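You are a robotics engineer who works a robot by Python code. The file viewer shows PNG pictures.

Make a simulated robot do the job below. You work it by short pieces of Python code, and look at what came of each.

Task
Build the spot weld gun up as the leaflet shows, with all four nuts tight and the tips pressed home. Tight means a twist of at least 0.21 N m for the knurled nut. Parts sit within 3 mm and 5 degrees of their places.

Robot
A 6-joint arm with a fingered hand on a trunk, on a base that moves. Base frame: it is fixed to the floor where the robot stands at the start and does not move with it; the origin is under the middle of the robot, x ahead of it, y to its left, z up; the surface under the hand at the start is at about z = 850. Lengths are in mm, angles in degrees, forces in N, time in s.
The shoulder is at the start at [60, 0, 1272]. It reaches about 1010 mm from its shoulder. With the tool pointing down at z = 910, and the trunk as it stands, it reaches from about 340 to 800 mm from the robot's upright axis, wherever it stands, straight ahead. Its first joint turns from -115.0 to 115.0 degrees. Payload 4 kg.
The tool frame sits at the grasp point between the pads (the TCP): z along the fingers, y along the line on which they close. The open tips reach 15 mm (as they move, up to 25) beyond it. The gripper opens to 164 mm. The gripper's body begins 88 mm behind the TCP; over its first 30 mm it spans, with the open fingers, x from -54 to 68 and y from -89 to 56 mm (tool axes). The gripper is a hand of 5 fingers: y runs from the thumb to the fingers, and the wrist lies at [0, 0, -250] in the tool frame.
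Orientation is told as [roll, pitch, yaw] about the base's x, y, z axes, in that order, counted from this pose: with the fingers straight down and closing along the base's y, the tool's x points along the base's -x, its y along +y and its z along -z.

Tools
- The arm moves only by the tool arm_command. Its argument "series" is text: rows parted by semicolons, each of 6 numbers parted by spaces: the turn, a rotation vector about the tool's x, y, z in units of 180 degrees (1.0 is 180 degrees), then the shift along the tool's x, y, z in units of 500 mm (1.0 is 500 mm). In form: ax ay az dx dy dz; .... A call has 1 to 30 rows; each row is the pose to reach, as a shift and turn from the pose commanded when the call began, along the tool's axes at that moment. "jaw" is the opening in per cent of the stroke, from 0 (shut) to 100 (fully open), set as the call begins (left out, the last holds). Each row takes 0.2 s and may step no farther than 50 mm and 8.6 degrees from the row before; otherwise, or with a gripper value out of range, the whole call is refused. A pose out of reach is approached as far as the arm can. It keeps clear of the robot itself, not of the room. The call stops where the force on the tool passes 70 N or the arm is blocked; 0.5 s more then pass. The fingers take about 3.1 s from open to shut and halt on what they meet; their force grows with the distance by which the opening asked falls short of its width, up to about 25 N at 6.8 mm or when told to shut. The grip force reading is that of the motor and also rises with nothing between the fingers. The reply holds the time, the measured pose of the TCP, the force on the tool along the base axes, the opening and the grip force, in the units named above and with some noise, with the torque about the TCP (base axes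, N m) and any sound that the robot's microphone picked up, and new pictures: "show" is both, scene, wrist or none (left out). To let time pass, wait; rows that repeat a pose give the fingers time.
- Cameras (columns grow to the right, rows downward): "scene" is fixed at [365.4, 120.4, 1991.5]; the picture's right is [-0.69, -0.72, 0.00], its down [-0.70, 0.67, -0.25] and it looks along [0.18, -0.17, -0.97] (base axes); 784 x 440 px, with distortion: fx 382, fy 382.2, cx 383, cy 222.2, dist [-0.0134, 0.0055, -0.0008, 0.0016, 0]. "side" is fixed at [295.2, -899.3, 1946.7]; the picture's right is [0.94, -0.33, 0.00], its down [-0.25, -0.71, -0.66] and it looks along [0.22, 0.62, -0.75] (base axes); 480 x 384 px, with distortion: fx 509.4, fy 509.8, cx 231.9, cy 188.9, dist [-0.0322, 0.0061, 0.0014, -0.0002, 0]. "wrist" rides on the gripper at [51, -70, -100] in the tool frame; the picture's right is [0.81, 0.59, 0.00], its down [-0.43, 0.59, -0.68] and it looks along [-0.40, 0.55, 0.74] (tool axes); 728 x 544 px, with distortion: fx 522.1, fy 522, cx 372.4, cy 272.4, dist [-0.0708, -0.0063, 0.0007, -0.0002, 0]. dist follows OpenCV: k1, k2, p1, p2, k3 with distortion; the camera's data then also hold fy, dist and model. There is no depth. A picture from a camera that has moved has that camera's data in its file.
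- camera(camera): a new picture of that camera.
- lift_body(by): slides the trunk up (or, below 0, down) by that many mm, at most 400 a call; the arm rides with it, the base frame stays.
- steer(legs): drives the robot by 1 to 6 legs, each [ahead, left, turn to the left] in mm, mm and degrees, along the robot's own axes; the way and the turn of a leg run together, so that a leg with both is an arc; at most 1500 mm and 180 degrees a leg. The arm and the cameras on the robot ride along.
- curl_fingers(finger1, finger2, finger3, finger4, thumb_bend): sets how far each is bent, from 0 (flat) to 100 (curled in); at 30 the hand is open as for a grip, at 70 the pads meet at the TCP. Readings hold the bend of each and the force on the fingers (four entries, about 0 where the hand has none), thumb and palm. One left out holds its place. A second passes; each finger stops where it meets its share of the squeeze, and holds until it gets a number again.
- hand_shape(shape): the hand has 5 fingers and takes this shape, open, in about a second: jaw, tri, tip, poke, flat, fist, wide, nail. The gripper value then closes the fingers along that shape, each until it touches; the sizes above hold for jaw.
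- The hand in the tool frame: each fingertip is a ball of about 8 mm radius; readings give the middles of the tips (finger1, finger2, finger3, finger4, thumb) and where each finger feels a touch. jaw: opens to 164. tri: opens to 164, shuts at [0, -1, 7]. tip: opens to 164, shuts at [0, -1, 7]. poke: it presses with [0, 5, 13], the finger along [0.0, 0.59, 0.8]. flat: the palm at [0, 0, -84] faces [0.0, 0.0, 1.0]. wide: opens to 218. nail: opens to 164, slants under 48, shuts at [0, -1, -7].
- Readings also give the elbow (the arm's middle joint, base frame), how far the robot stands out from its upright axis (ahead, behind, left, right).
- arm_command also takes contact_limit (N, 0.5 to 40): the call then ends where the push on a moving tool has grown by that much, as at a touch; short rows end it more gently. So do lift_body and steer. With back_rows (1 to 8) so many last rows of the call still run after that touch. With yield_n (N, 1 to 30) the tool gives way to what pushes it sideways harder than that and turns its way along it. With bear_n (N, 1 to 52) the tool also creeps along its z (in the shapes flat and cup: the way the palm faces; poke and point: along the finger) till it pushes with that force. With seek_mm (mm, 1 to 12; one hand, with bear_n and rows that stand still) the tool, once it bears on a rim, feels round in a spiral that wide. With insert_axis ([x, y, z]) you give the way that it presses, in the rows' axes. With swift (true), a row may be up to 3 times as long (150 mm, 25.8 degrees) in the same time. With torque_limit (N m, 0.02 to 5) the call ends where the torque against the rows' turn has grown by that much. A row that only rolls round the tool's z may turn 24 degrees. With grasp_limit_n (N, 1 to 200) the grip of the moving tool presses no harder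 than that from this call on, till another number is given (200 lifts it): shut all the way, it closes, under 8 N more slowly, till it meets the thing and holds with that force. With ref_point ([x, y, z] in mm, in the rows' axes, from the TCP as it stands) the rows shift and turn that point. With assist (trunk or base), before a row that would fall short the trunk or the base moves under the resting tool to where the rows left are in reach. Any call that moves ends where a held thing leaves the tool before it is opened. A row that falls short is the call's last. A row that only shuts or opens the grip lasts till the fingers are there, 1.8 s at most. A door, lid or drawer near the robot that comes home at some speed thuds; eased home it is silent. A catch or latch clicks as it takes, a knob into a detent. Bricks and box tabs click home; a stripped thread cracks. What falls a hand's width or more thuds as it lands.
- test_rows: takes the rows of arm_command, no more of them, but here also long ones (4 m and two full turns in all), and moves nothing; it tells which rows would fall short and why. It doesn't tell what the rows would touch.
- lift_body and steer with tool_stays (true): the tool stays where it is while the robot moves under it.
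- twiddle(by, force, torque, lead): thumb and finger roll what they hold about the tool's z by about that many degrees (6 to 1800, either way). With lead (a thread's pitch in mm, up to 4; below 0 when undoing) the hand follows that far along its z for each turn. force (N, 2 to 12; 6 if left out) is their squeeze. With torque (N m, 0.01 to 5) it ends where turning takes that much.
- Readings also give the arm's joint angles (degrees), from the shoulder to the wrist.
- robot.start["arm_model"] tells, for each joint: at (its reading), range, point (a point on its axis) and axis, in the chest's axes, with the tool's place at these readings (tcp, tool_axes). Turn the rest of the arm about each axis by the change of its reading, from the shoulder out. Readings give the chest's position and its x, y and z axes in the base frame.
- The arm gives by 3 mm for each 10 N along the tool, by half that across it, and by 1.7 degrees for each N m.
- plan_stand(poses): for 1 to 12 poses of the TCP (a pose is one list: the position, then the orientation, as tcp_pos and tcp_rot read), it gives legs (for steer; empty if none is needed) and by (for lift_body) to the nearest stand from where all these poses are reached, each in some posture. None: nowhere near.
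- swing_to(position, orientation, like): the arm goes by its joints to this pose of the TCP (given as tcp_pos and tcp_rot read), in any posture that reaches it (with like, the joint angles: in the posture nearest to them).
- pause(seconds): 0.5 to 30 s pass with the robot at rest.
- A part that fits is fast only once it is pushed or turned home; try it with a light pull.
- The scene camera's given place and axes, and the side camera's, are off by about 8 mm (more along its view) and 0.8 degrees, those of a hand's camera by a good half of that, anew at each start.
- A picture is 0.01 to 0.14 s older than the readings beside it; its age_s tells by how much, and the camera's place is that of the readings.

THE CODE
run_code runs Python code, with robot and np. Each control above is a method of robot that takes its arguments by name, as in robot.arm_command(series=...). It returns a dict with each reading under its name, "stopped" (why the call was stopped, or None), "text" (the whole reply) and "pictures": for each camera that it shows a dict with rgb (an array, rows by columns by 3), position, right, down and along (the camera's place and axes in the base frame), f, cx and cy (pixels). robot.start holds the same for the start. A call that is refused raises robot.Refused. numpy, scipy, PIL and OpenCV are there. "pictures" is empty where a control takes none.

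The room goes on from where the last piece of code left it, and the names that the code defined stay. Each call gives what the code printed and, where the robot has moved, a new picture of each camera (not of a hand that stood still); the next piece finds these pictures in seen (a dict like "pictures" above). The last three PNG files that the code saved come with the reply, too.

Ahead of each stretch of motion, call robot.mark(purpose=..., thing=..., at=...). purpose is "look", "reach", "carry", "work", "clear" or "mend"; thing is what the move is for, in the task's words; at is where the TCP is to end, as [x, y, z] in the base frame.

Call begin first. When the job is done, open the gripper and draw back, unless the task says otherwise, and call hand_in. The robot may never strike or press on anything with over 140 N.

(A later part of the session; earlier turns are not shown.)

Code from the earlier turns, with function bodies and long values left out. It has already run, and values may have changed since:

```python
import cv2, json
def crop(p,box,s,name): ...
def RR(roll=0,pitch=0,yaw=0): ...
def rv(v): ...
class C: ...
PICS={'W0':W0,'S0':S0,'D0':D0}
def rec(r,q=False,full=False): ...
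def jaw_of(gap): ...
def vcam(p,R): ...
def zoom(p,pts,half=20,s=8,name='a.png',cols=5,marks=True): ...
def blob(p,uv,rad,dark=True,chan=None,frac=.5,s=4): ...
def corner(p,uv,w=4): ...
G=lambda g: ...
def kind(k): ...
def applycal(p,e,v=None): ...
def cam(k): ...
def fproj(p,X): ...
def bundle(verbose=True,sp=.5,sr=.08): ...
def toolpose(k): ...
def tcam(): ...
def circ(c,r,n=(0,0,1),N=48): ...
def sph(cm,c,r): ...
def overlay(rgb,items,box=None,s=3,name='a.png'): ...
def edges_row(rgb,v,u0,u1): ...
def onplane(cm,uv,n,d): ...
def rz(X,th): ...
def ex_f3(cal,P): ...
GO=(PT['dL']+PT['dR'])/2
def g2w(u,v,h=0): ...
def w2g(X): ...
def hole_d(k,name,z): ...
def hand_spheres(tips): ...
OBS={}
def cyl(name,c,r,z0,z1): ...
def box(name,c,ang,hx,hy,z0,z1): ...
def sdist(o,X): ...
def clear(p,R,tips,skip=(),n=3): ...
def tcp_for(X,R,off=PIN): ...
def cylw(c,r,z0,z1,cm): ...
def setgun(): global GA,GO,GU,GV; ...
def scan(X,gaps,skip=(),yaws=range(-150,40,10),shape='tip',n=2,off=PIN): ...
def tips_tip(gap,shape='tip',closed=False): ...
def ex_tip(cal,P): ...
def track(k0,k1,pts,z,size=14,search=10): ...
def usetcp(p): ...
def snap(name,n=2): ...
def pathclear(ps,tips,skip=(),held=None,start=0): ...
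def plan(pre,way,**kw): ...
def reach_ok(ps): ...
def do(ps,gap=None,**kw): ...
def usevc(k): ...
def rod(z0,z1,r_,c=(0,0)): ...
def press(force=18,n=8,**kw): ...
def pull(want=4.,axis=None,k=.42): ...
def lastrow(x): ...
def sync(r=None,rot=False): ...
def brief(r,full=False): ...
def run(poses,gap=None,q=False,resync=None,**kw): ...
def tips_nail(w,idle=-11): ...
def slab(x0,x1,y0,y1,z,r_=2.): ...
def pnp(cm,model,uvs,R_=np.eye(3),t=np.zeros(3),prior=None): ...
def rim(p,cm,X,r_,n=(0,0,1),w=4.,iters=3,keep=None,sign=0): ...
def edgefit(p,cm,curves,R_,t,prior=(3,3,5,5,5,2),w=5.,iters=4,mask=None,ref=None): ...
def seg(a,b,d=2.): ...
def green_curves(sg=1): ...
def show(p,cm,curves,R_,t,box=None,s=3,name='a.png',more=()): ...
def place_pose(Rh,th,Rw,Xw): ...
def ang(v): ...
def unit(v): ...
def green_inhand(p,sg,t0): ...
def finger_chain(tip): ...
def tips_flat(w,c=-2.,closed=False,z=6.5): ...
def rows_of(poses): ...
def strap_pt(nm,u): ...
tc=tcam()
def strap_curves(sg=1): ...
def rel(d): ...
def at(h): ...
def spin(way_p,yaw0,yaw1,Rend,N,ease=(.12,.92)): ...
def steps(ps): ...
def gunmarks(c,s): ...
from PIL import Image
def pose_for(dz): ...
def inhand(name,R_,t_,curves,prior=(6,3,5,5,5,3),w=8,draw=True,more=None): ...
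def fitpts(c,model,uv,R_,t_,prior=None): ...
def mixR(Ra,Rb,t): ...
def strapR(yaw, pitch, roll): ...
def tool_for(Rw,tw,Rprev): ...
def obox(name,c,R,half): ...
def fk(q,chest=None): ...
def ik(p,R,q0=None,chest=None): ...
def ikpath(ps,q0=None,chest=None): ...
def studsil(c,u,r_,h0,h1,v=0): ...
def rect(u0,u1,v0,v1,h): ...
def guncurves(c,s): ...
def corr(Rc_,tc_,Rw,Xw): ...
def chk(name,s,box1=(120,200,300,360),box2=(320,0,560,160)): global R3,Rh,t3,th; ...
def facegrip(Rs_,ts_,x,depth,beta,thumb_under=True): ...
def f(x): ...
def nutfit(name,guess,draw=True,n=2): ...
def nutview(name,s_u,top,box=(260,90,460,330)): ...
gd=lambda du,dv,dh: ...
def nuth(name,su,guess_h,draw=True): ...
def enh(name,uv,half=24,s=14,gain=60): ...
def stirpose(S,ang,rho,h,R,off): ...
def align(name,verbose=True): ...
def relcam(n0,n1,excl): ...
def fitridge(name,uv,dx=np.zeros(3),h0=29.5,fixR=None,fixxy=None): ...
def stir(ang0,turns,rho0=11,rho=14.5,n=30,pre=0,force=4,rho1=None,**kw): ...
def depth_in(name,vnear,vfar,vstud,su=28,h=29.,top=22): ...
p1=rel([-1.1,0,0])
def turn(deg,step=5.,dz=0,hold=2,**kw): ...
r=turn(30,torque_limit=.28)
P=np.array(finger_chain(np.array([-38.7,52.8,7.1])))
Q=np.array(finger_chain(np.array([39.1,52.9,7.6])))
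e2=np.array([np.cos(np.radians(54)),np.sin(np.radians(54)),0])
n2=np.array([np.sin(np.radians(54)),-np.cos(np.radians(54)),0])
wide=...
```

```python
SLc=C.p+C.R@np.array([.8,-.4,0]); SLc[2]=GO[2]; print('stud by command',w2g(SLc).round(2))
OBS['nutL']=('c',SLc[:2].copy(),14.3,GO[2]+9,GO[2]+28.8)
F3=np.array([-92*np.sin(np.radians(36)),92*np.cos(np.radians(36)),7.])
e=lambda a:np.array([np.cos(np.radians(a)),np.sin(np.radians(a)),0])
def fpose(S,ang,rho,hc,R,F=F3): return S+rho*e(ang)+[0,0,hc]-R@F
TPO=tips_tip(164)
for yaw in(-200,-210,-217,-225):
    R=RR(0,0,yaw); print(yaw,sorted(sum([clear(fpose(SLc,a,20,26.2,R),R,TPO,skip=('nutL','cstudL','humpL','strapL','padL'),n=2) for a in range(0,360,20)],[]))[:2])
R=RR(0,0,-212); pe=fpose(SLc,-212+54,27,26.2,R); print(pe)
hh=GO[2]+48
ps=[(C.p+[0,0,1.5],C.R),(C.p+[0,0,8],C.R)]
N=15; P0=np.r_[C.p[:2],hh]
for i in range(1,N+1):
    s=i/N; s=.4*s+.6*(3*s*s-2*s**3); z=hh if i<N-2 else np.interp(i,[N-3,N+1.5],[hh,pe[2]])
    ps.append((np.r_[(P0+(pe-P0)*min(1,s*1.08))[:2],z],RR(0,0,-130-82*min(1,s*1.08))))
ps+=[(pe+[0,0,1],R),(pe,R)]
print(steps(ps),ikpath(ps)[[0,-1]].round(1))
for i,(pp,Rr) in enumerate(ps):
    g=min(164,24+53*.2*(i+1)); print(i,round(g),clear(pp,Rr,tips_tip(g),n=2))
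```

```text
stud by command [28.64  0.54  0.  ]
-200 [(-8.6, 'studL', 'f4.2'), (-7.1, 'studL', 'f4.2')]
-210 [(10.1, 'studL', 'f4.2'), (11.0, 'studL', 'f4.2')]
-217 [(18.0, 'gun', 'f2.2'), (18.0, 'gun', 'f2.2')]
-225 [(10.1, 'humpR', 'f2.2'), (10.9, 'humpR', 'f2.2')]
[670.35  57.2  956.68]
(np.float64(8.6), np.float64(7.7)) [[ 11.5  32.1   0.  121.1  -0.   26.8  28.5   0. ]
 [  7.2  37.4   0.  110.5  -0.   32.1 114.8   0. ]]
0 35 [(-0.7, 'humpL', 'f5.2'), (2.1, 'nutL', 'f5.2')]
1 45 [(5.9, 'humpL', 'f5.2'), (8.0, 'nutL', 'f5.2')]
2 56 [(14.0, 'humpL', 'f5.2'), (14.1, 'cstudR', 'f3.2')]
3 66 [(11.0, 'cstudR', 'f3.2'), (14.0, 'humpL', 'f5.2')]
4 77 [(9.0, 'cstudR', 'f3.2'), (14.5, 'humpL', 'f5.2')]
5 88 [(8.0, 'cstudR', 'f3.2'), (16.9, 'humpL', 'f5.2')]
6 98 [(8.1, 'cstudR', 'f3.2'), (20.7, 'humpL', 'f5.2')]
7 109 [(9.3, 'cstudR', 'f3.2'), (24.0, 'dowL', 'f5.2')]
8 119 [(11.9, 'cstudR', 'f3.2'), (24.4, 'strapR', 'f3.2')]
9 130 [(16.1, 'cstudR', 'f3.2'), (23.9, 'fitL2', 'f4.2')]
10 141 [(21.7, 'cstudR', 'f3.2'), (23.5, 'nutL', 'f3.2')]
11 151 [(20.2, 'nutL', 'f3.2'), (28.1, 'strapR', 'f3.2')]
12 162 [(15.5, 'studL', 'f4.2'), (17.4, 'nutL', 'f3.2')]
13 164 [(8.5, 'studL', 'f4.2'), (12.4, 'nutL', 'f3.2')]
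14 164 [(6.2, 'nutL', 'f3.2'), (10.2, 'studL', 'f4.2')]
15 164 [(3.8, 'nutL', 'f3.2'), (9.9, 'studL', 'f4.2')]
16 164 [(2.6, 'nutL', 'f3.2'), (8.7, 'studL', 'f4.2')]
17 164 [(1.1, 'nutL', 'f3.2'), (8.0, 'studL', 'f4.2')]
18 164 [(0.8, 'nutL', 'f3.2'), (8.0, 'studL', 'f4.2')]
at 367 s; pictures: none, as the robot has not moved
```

```python
YW=-217; R=RR(0,0,YW); pe=fpose(SLc,YW+54,28.5,26.4,R)
ps=[(C.p+[0,0,2],C.R),(C.p+[0,0,9],C.R)]
N=14; P0=np.r_[C.p[:2],hh]
for i in range(1,N+1):
    s=i/N; s=min(1,1.05*(.55*s+.45*(3*s*s-2*s**3))); z=hh if i<N-2 else np.interp(i,[N-3,N+1.5],[hh,pe[2]])
    ps.append((np.r_[(P0+(pe-P0)*s)[:2],z],RR(0,0,-130+(YW+130)*s)))
ps+=[(pe+[0,0,1],R),(pe,R)]
print(steps(ps),min(clear(pp,Rr,tips_tip(min(164,24+53*.2*(i+1))),n=1)[0] for i,(pp,Rr) in enumerate(ps) if i>1))
robot.mark(purpose='work',thing='knurled nut (left centre stud)',at=[float(x) for x in pe])
r=do(ps,gap=164,resync=False); print(r['fingertips'])
p=snap('N23',2); c=cam('N23')
Xt=C.R.T@(SLc+[0,0,28.6]-C.p); print(Xt)
overlay(p['rgb'],[(tc,circ(Xt,14.3),(255,0,255)),(tc,circ(Xt,4.3),(255,0,255)),(tc,[F3],(255,0,0)),(tc,circ(F3,7.3),(255,0,0))],(270,290,450,470),6,'a.png')
```

```text
(np.float64(7.8), np.float64(8.0)) (2.3, 'nutL', 'f3.2')
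t=371.2 pos [669.6, 51.0, 957.4] rot [0.4, 0.2, 143.3] F [-0.6, 0.5, 0.2] T [-0.02, 0.01, 0.01] gap 164.1 gf 0.1 ff [0.0, 0.0, 0.0, 0.0, 0.0, 0.0]
    miss [-1.2 -0.4  0.5] [-0.4  0.1  0.3]
[[112.9, -36.4, -11.5], [53.1, 72.7, 6.5], [-52.5, 73.1, 7.7], [-106.2, -34.0, -4.5], [0.6, -90.9, 6.8]]
[-37.32  51.37   4.8 ]
at 371 s; pictures: scene, wrist, side, a.png
```

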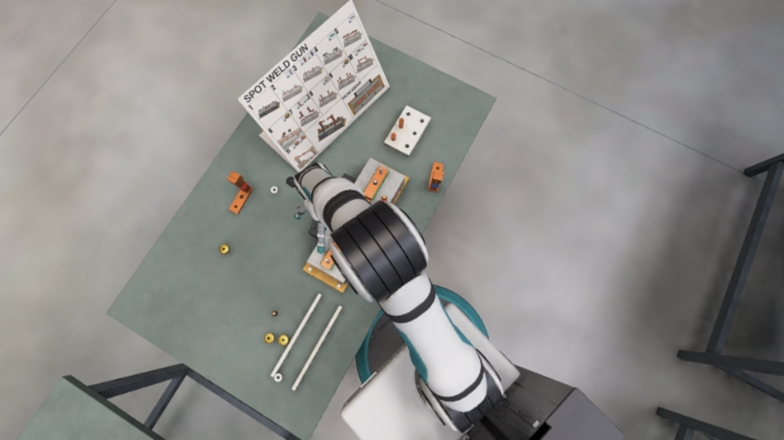

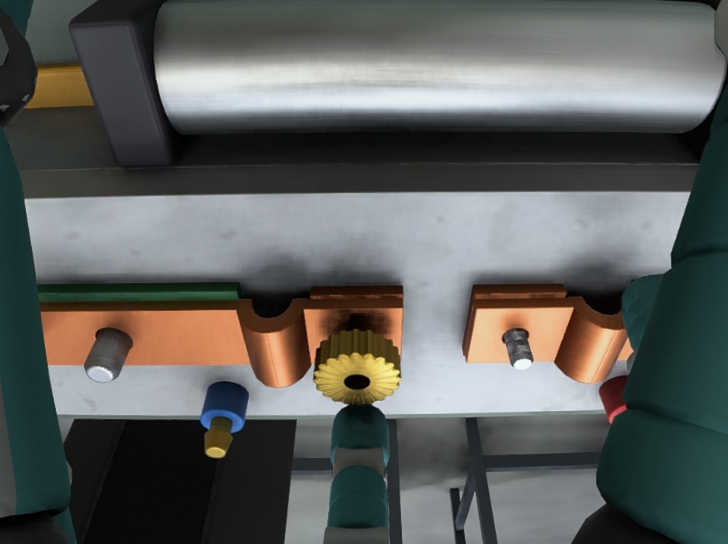

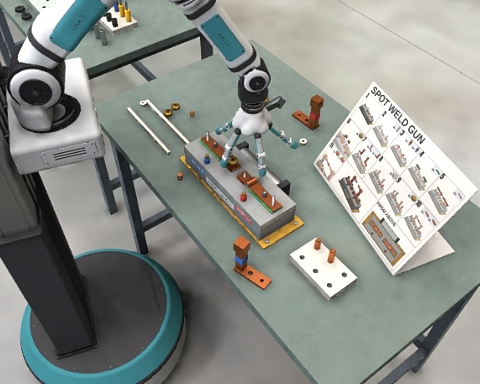

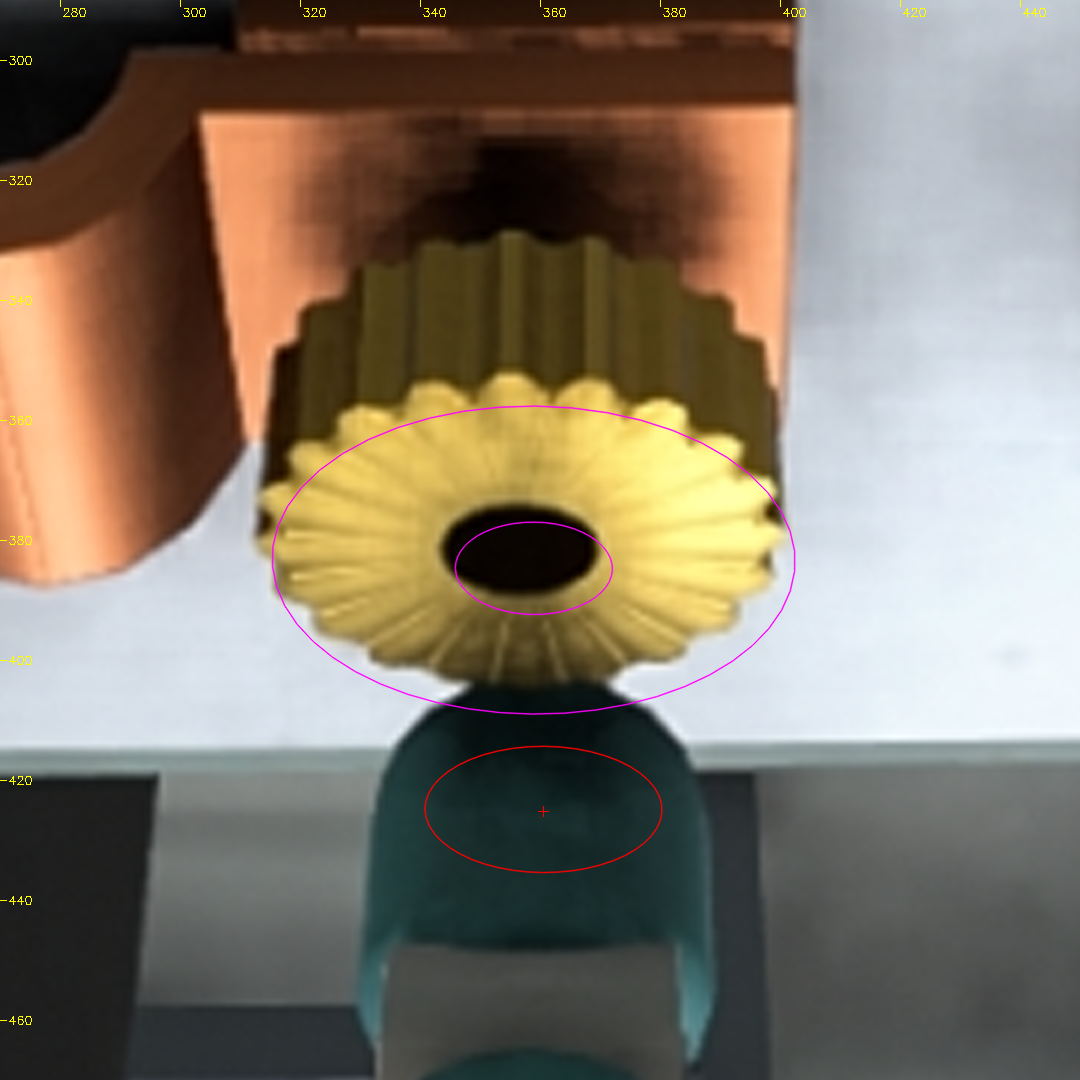

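```python
def orbit(S,ang0,orbits,hc0,hc1,rho=19.8,n=28,lead_in=True,rho_end=None,F=F3,**kw):
    R=C.R; ps=[]
    if lead_in: ps=[(fpose(S,ang0-4,24,hc0,R,F),R),(fpose(S,ang0-18,rho+.7,hc0,R,F),R)]; a0=ang0-18
    else: a0=ang0
    aa=np.linspace(a0,ang0-360*orbits,n+1)[1:]
    for i,a in enumerate(aa): ps.append((fpose(S,a,rho if (rho_end is None or i<n-1) else rho_end,hc0+(hc1-hc0)*(i+1)/n,R,F),R))
    return run(ps,resync=False,**kw)
r=orbit(SLc,YW+54,2,26.2,25.8); print(r['fingertips'][2],r.get('touch'))
p=snap('N24',3)
Xt=C.R.T@(SLc+[0,0,28.6]-C.p)
overlay(p['rgb'],[(tc,circ(Xt,14.3),(255,0,255)),(tc,circ(Xt,4.3),(255,0,255)),(tc,[F3],(255,0,0))],(270,290,450,470),6,'a.png')
```

```text
t=377.7 pos [678.2, 53.9, 956.6] rot [0.1, 0.1, 143.1] F [0.3, -0.2, 0.6] T [-0.03, 0.04, 0.02] gap 163.8 gf 0.0 ff [0.0, 0.0, 0.6, 0.1, 0.0, 0.0]
    touch : [None, None, [-50.6, 67.9, 4.5], None, None]
    miss [-0.9 -0.1  0.3] [-0.1 -0.   0.1]
[-54.7, 74.6, 5.5] [None, None, [-50.6, 67.9, 4.5], None, None]
at 378 s; pictures: scene, wrist, side, a.png
```

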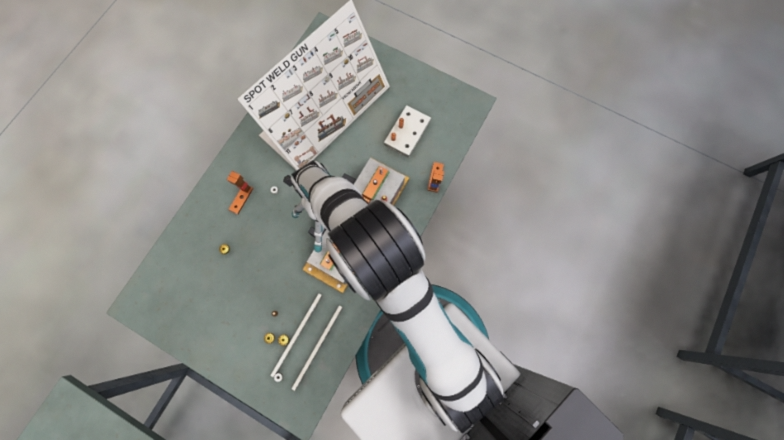

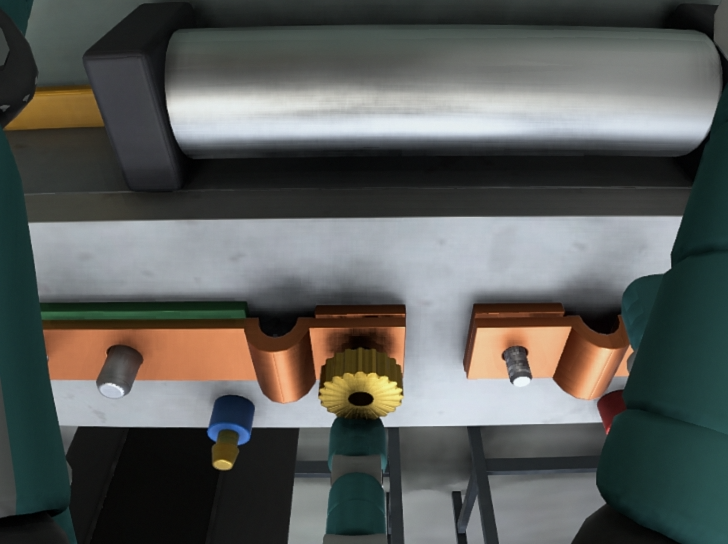

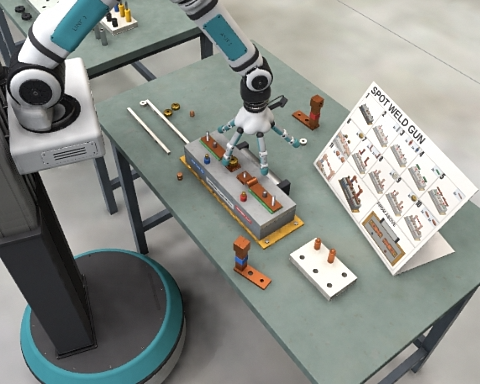

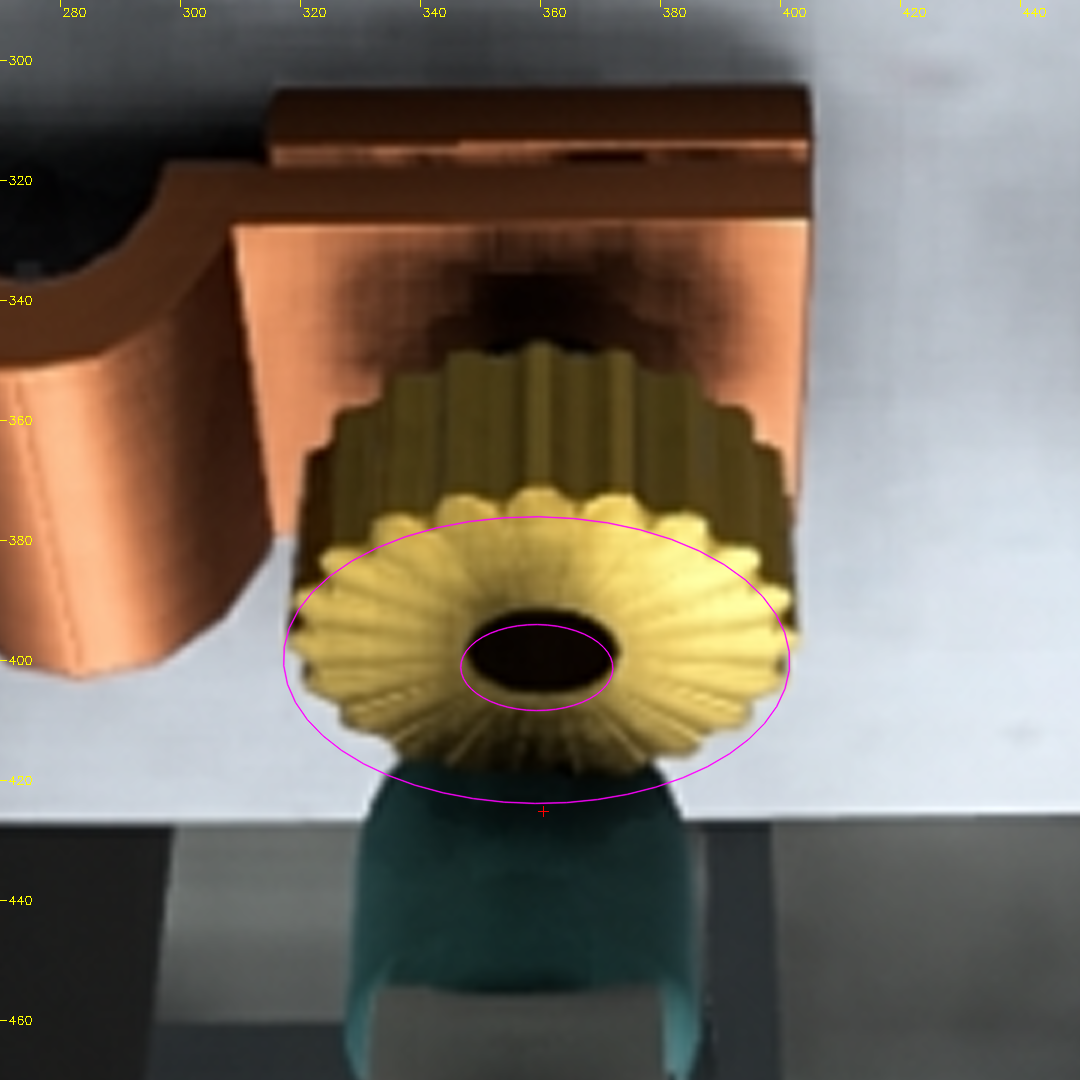

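```python
A0=YW+54
def arc(S,a0,a1,r0,r1,hc,n,F=F3,**kw):
    R=C.R; return run([(fpose(S,a0+(a1-a0)*(i+1)/n,r0+(r1-r0)*(i+1)/n,hc,R,F),R) for i in range(n)],resync=False,**kw)
def look(name,w=60,s=5):
    p=snap(name,2); Xt=C.R.T@(SLc+[0,0,28.3]-C.p); u=fproj(tc,Xt)[0]; return overlay(p['rgb'],[],(u[0]-w,u[1]-w-20,u[0]+w,u[1]+w),s,None)
ims=[]
r=arc(SLc,A0,A0-8,19.8,13.5,25.8,2); print(r['fingertips'][2]); ims.append(look('N25'))
r=arc(SLc,A0-8,A0-14,13.5,13.5,25.8,1); print(r['fingertips'][2]); ims.append(look('N26'))
Image.fromarray(np.hstack(ims)).save('a.png')
```

```text
t=378.6 pos [682.3, 56.6, 956.9] rot [0.1, 0.1, 143.2] F [-5.0, -1.9, -0.3] T [0.03, -0.04, 0.09] gap 164.0 gf 0.1 ff [0.0, 0.1, 4.8, 0.1, 0.0, 0.1]
    touch : [None, None, [-53.2, 71.2, 4.4], None, None]
    miss [-2.4 -1.   0.6] [-0.1 -0.   0.2]
[-56.1, 76.9, 3.8]
t=379.3 pos [682.0, 58.1, 957.3] rot [0.2, -0.1, 143.1] F [-6.3, -3.0, 0.2] T [-0.04, 0.05, 0.04] gap 164.0 gf 0.1 ff [0.1, 0.0, 7.5, 0.1, 0.1, 0.1]
    touch : [None, None, [-51.5, 72.3, 5.2], None, None]
    miss [-2.6 -0.9  1. ] [-0.1  0.2  0.1]
[-55.3, 75.8, 5.0]
at 379 s; pictures: scene, wrist, side, a.png
```

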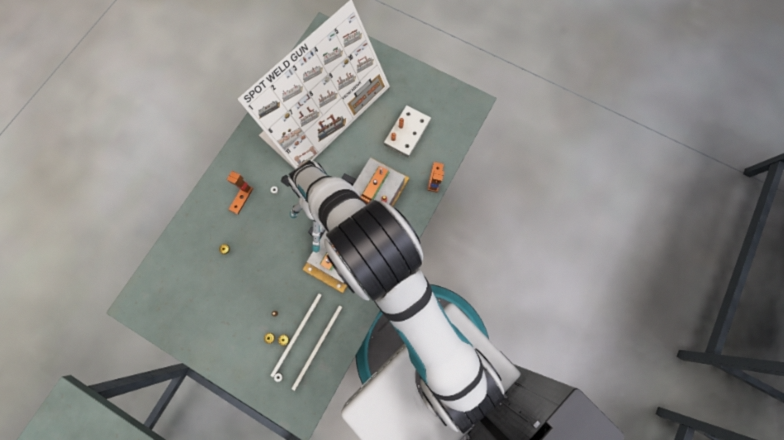

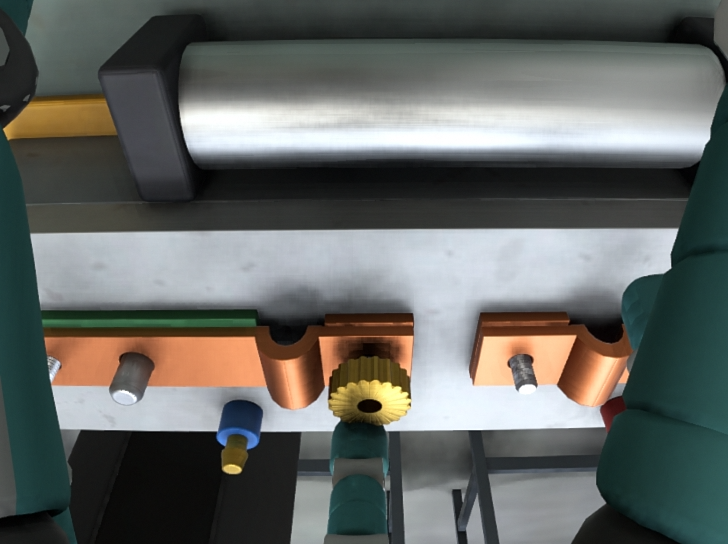

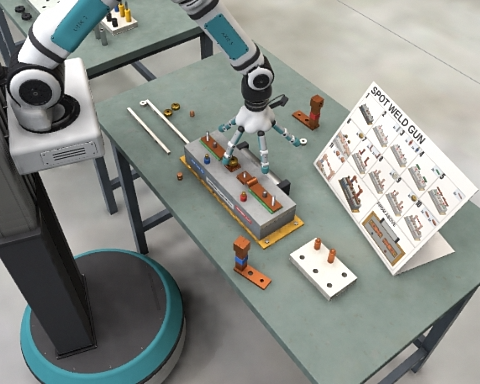

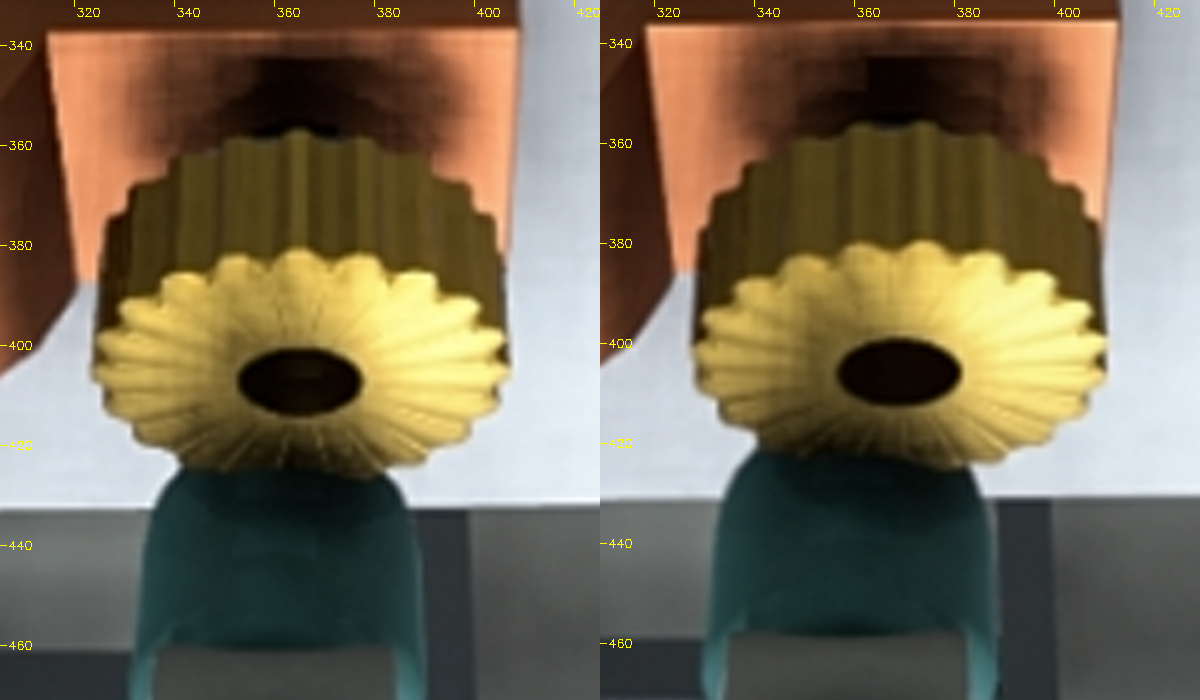

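```python
ims=[]
R=C.R
r=run([(fpose(SLc,A0-a,ro,25.8,R),R) for a,ro in((30,15),(50,16.5),(70,17),(90,17))],resync=False); print(r['fingertips'][2]); ims.append(look('N27'))
r=arc(SLc,A0-90,A0-180,17,17,25.8,4); print(r['fingertips'][2]); ims.append(look('N28'))
r=arc(SLc,A0-180,A0-270,17,17,25.8,4); print(r['fingertips'][2]); ims.append(look('N29'))
Image.fromarray(np.hstack(ims)).save('a.png')
```

```text
t=381.3 pos [692.8, 76.6, 956.9] rot [0.5, -0.2, 142.7] F [0.3, 0.8, 4.3] T [-0.09, 0.3, -0.12] gap 163.5 gf 0.1 ff [0.0, 0.0, 7.1, 0.0, 0.0, 0.0]
    touch : [None, None, [-48.4, 69.8, 14.1], None, None]
    miss [-0.3  0.6  0.6] [-0.3  0.5 -0.3]
[-44.7, 64.0, 11.7]
t=382.6 pos [715.3, 64.6, 956.1] rot [-0.1, 0.2, 142.6] F [2.7, 1.3, 0.4] T [0.0, -0.02, -0.09] gap 163.5 gf 0.0 ff [0.1, 0.0, 2.8, 0.1, 0.0, 0.0]
    touch : [None, None, [-54.4, 80.2, 5.6], None, None]
    miss [ 1.  -0.1 -0.2] [-0.  -0.2 -0.4]
[-50.5, 71.9, 6.8]
t=383.9 pos [703.3, 43.1, 956.5] rot [0.0, 0.1, 143.2] F [0.4, -0.8, 0.0] T [0.02, 0.02, 0.13] gap 164.0 gf 0.1 ff [0.0, 0.1, 1.4, 0.1, 0.1, 0.0]
    touch : [None, None, [-59.2, 72.8, 4.7], None, None]
    miss [ 0.3 -0.4  0.2] [-0.1 -0.1  0.2]
[-54.6, 78.5, 4.5]
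Traceback (most recent call last):
  File "code196", line 6, in <module>
    Image.fromarray(np.hstack(ims)).save('a.png')
                    ~~~~~~~~~^^^^^
ValueError: all the input array dimensions except for the concatenation axis must match exactly, but along dimension 0, the array at index 0 has size 700 and the array at index 1 has size 699
at 384 s; pictures: scene, wrist, side
```

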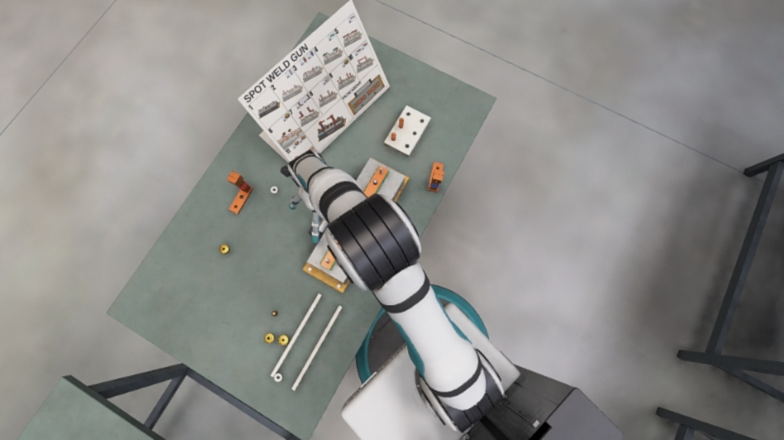

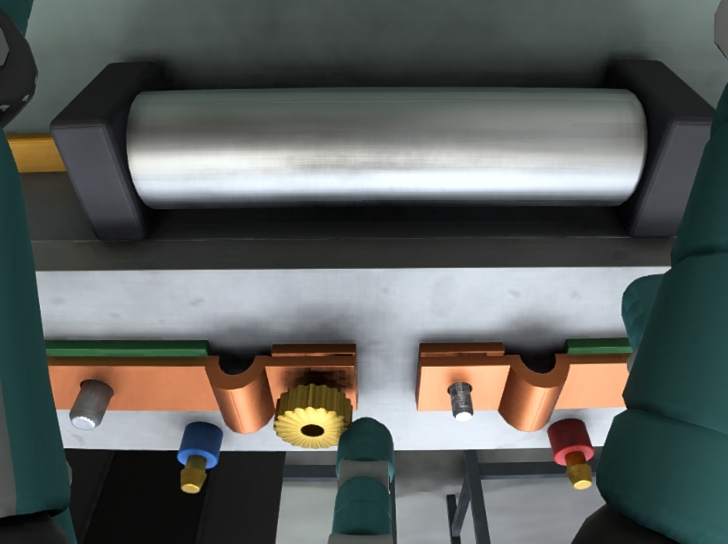

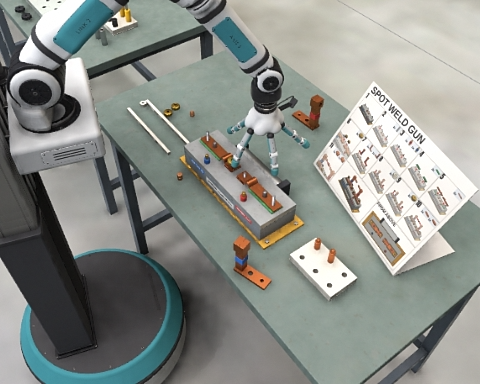

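```python
def nuttop(name,su=28,h0=27,vedge=15.,hedge=9.,uedge=None,q=False):
    p=PICS[name]; c=cam(name); g=cv2.GaussianBlur(p['rgb'].astype('f4'),(0,0),.7)
    u0=fproj(c,g2w(su,0,h0))[0]; gm=cv2.GaussianBlur(g.mean(2),(0,0),3)
    sub=gm[int(u0[1])-10:int(u0[1])+10,int(u0[0])-10:int(u0[0])+10]; j,i=np.unravel_index(sub.argmin(),sub.shape); u0=np.array([int(u0[0])-10+i,int(u0[1])-10+j],float)
    uv,ax=blob(p,u0,17); dv=[]
    for du in(-13,-12,-11,11,12,13):
        q0=fproj(c,g2w(su+du,vedge,hedge))[0]; col=g[int(q0[1])-7:int(q0[1])+8,int(round(q0[0])),0]; d=np.diff(col); k=d.argmax()
        k=np.clip(k,1,len(d)-2); sh=.5*(d[k-1]-d[k+1])/(d[k-1]-2*d[k]+d[k+1]); dv.append(int(q0[1])-7+k+.5+sh-q0[1])
    dv=np.median(dv); hs=np.arange(h0-10,h0+10,.02); vv=fproj(c,np.array([g2w(su,0,h) for h in hs]))[:,1]; h=hs[np.abs(vv+dv-uv[1]).argmin()]
    if not q: print(name,'hole',uv.round(1),np.round(ax,1),'edge off',dv.round(2),'top h',h.round(2))
    return h
for k in('N23','N24','N25','N26','N27','N29'):
    try: nuttop(k)
    except Exception as ex: print(k,ex)
Image.fromarray(np.hstack([i[:690,:590] for i in ims])).save('a.png')
```

```text
N23 hole [356.5 381.9] [16.  25.8] edge off 1.5 top h 28.12
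N24 hole [360.  398.6] [14.8 25.4] edge off -0.14 top h 28.18
N25 hole [364.7 407.4] [14.1 24.8] edge off 1.66 top h 28.18
N26 hole [368.3 406. ] [13.8 24.8] edge off 1.7 top h 28.2
N27 hole [408.8 427.2] [11.3 22.8] edge off 1.34 top h 27.64
N29 hole [312.  430.1] [11.8 23.1] edge off 0.57 top h 27.3
at 384 s; pictures: a.png
```

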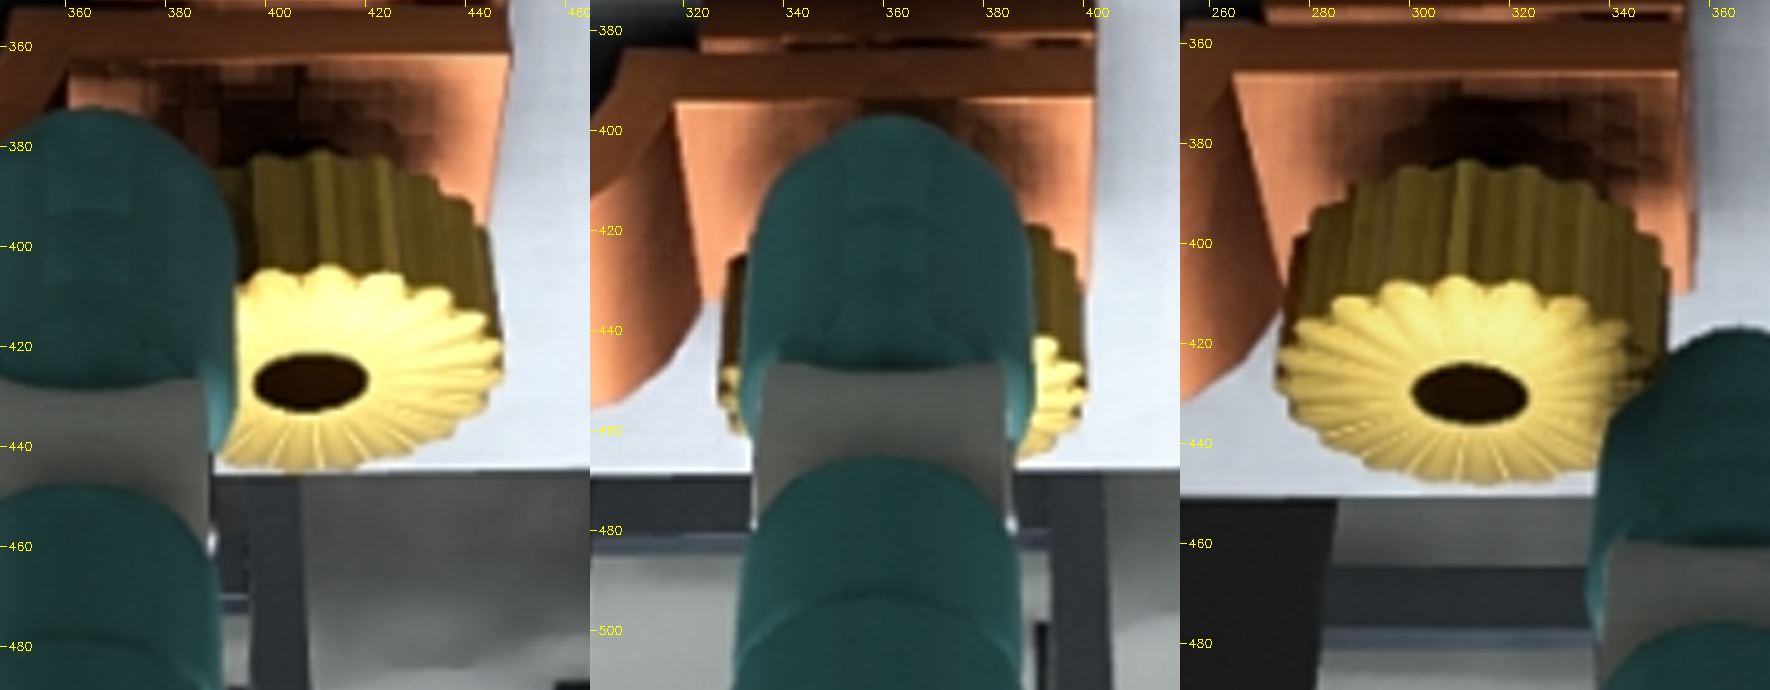

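```python
def orbit(S,a0,a1,n,rho,hl0,hl1,hump=None,hh_=26.3,F=F3,pre=(),rho0=None,**kw):
    R=C.R; ps=list(pre)
    for i,a in enumerate(np.linspace(a0,a1,n+1)[1:]):
        h=hl0+(hl1-hl0)*(i+1)/n
        if hump is not None:
            da=abs((a-hump-8+180)%360-180); b=np.clip((85-da)/40,0,1); h=h+max(0,hh_-h)*b
        ps.append((fpose(S,a,rho if (i or rho0 is None) else (rho+rho0)/2,h,R,F),R))
    return run(ps,resync=False,**kw)
r=orbit(SLc,A0-270,A0-1080,30,16,24,21.5,hump=107.2); print(r['fingertips'][2])
im=look('N30'); Image.fromarray(im).save('a.png'); h=nuttop('N30',h0=25)
```

```text
t=390.4 pos [681.2, 53.8, 953.7] rot [0.3, 0.1, 143.1] F [-1.9, -1.3, 1.2] T [-0.03, 0.08, 0.02] gap 164.0 gf 0.1 ff [0.1, 0.1, 1.9, 0.0, 0.0, 0.0]
    touch : [None, None, [-52.6, 69.5, 3.5], None, None]
    miss [-1.6 -1.3  1.3] [-0.3  0.1  0.1]
[-55.9, 77.0, 5.1]
N30 hole [357.  413.8] [26.8 32.5] edge off 1.01 top h 29.18
at 390 s; pictures: scene, wrist, side, a.png
```

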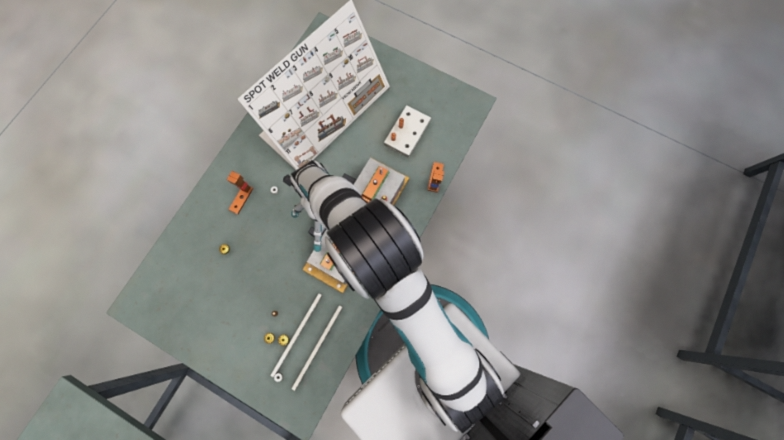

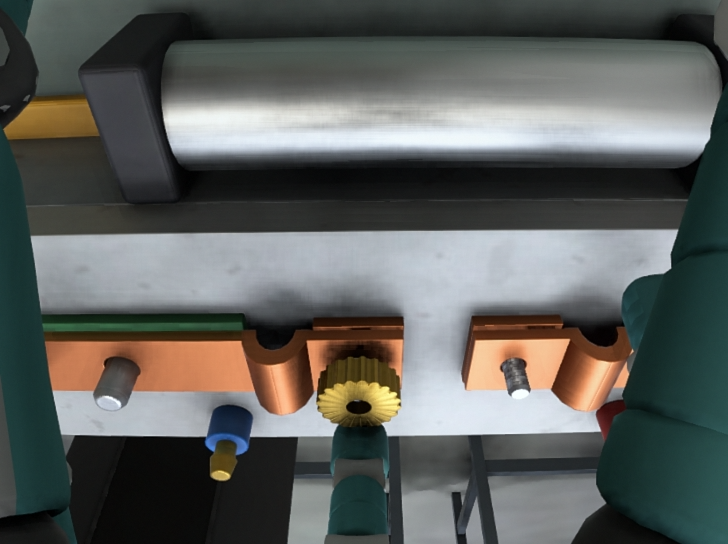

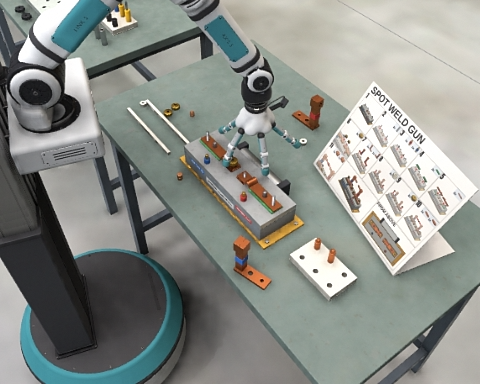

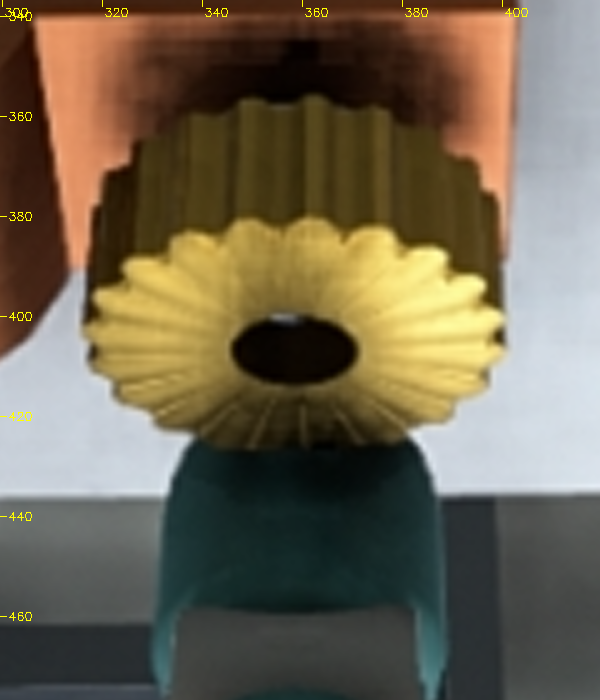

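```python
def holefit(p,u0,ax=(12.5,7.)):
    """dark ellipse (bore) near u0, by its left, right and far edges"""
    g=cv2.GaussianBlur(p['rgb'][...,0].astype('f4')-.6*p['rgb'][...,2].astype('f4'),(0,0),.6); best=None
    t=np.linspace(0,2*np.pi,48,endpoint=False); E=np.c_[np.cos(t),np.sin(t)]
    sm=lambda Q:cv2.remap(g,Q[:,0].astype('f4')[None],Q[:,1].astype('f4')[None],cv2.INTER_LINEAR)[0]
    sc=lambda x:-np.mean(np.clip(sm(x[:2]+E*(x[2:]+1.2))-sm(x[:2]+E*(x[2:]-1.2)),-50,60))
    cand=[np.r_[u0[0]+i,u0[1]+j,ax] for i in range(-8,9) for j in range(-12,13)]; x=min(cand,key=sc)
    from scipy.optimize import minimize
    x=minimize(sc,x,method='Nelder-Mead',options=dict(initial_simplex=np.r_[[x],x+np.eye(4)*.7])).x; return x[:2],x[2:]
def nuttop(name,su=28,h0=27,vedge=15.,hedge=9.):
    p=PICS[name]; c=cam(name); g=cv2.GaussianBlur(p['rgb'].astype('f4'),(0,0),.7)
    el=fproj(c,circ(g2w(su,0,h0),4.3)); uv,ax=holefit(p,el.mean(0),np.ptp(el,axis=0)/2); dv=[]
    for du in(-13,-12,-11,11,12,13):
        q0=fproj(c,g2w(su+du,vedge,hedge))[0]; col=g[int(q0[1])-7:int(q0[1])+8,int(round(q0[0])),0]; d=np.diff(col); k=d.argmax()
        k=np.clip(k,1,len(d)-2); sh=.5*(d[k-1]-d[k+1])/(d[k-1]-2*d[k]+d[k+1]); dv.append(int(q0[1])-7+k+.5+sh-q0[1])
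    dv=np.median(dv); hs=np.arange(h0-10,h0+10,.02); vv=fproj(c,np.array([g2w(su,0,h) for h in hs]))[:,1]; h=hs[np.abs(vv+dv-uv[1]).argmin()]
    print(name,'hole',uv.round(1),np.round(ax,1),'edge off',dv.round(2),'top h',h.round(2)); return h
for k in('N24','N29','N30'): nuttop(k)
r=orbit(SLc,A0,A0-720,30,12.5,22.5,21,hump=107.2,rho0=16); print(r['fingertips'][2])
im=look('N31'); Image.fromarray(im).save('a.png'); h=nuttop('N31',h0=25)
```

```text
N24 hole [360.8 398.4] [13.3  6.9] edge off -0.14 top h 28.1
N29 hole [311.8 429.7] [11.7  6.1] edge off 0.57 top h 27.14
N30 hole [358.5 406.6] [13.5  6.8] edge off 1.01 top h 26.32
t=396.9 pos [684.0, 54.6, 950.9] rot [0.4, -0.1, 143.4] F [-5.7, -3.4, 1.2] T [-0.02, 0.09, 0.19] gap 164.0 gf 0.1 ff [0.0, 0.0, 6.1, 0.1, 0.0, 0.0]
    touch : [None, None, [-52.1, 74.3, 2.9], None, None]
    miss [-2.1 -1.5 -1. ] [-0.3  0.3  0.4]
[-54.9, 79.6, 3.8]
N31 hole [355.7 412.2] [13.1  6.6] edge off -0.48 top h 24.8
at 397 s; pictures: scene, wrist, side, a.png
```

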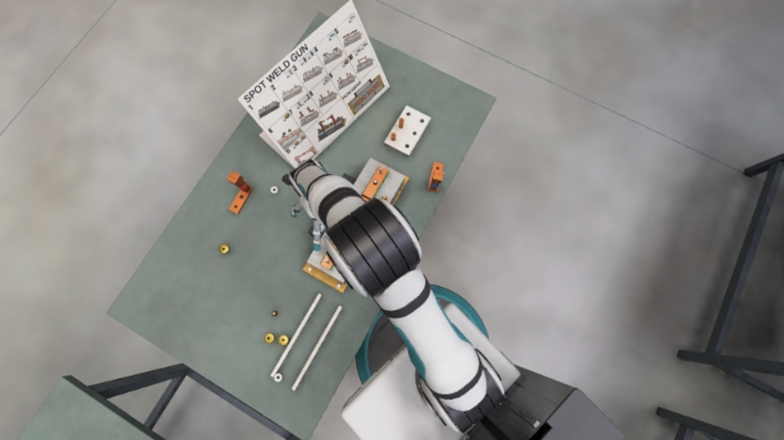

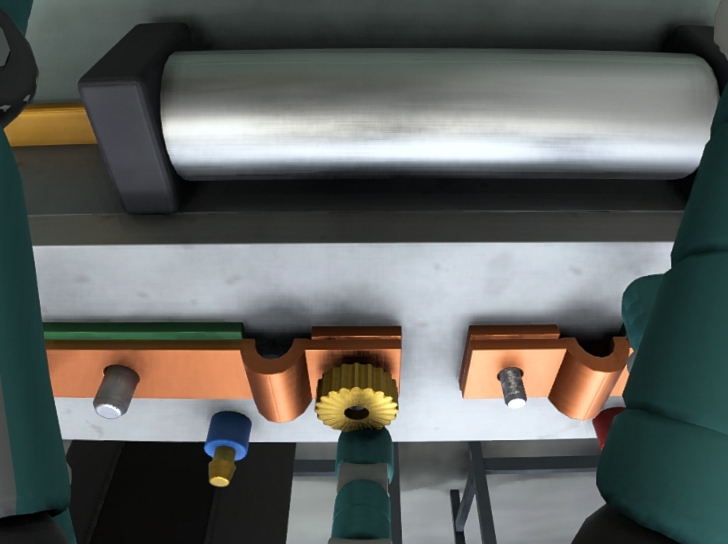

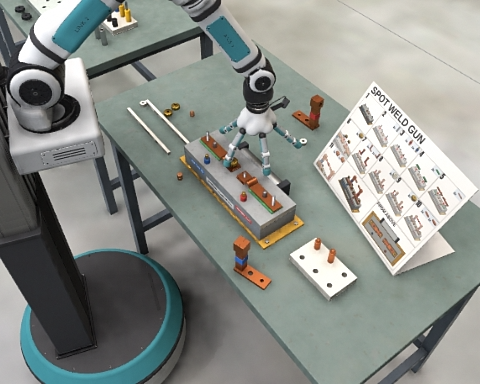

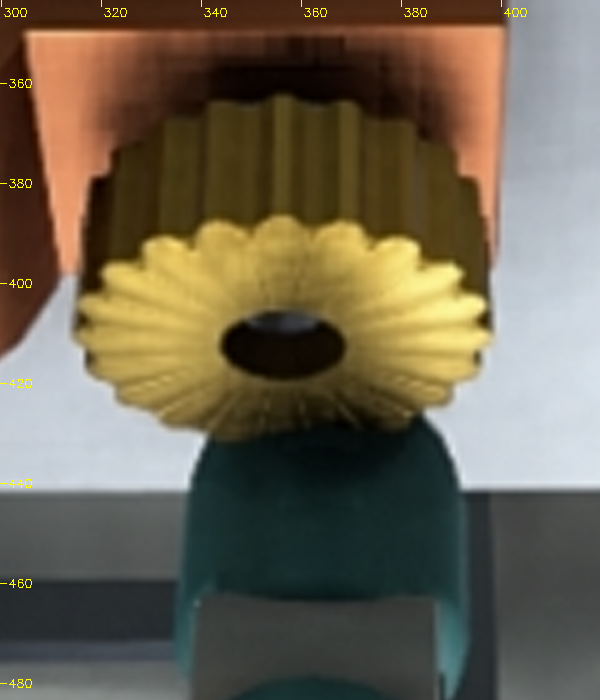

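```python
depth_in('N31',405.5,419,409.3,h=24.8); depth_in('N30',399.5,413.7,401.2,h=26.3)
r=orbit(SLc,A0,A0-360,16,12.5,21,21,hump=107.2); print(r['fingertips'][2])
im=look('N32'); Image.fromarray(im).save('a.png'); h=nuttop('N32',h0=24.5)
```

```text
N31 hole px 13.6 13.5 d 3.12
N30 hole px 14.0 14.199999999999989 d 4.21
t=400.6 pos [697.7, 54.6, 955.7] rot [-0.6, 1.3, 144.2] F [26.5, 0.4, -0.6] T [0.0, -0.31, 0.79] gap 163.5 gf 0.1 ff [0.0, 0.0, 27.5, 0.0, 0.0, 0.0]
    touch : [None, None, [-45.0, 70.8, 10.4], None, None]
    miss [11.6 -1.5  3.8] [-0.3 -1.4  1.2]
[-36.4, 67.4, 10.9]
N32 hole [342.3 430.8] [11.5  6.6] edge off 3.31 top h 24.9
at 401 s; pictures: scene, wrist, side, a.png
```

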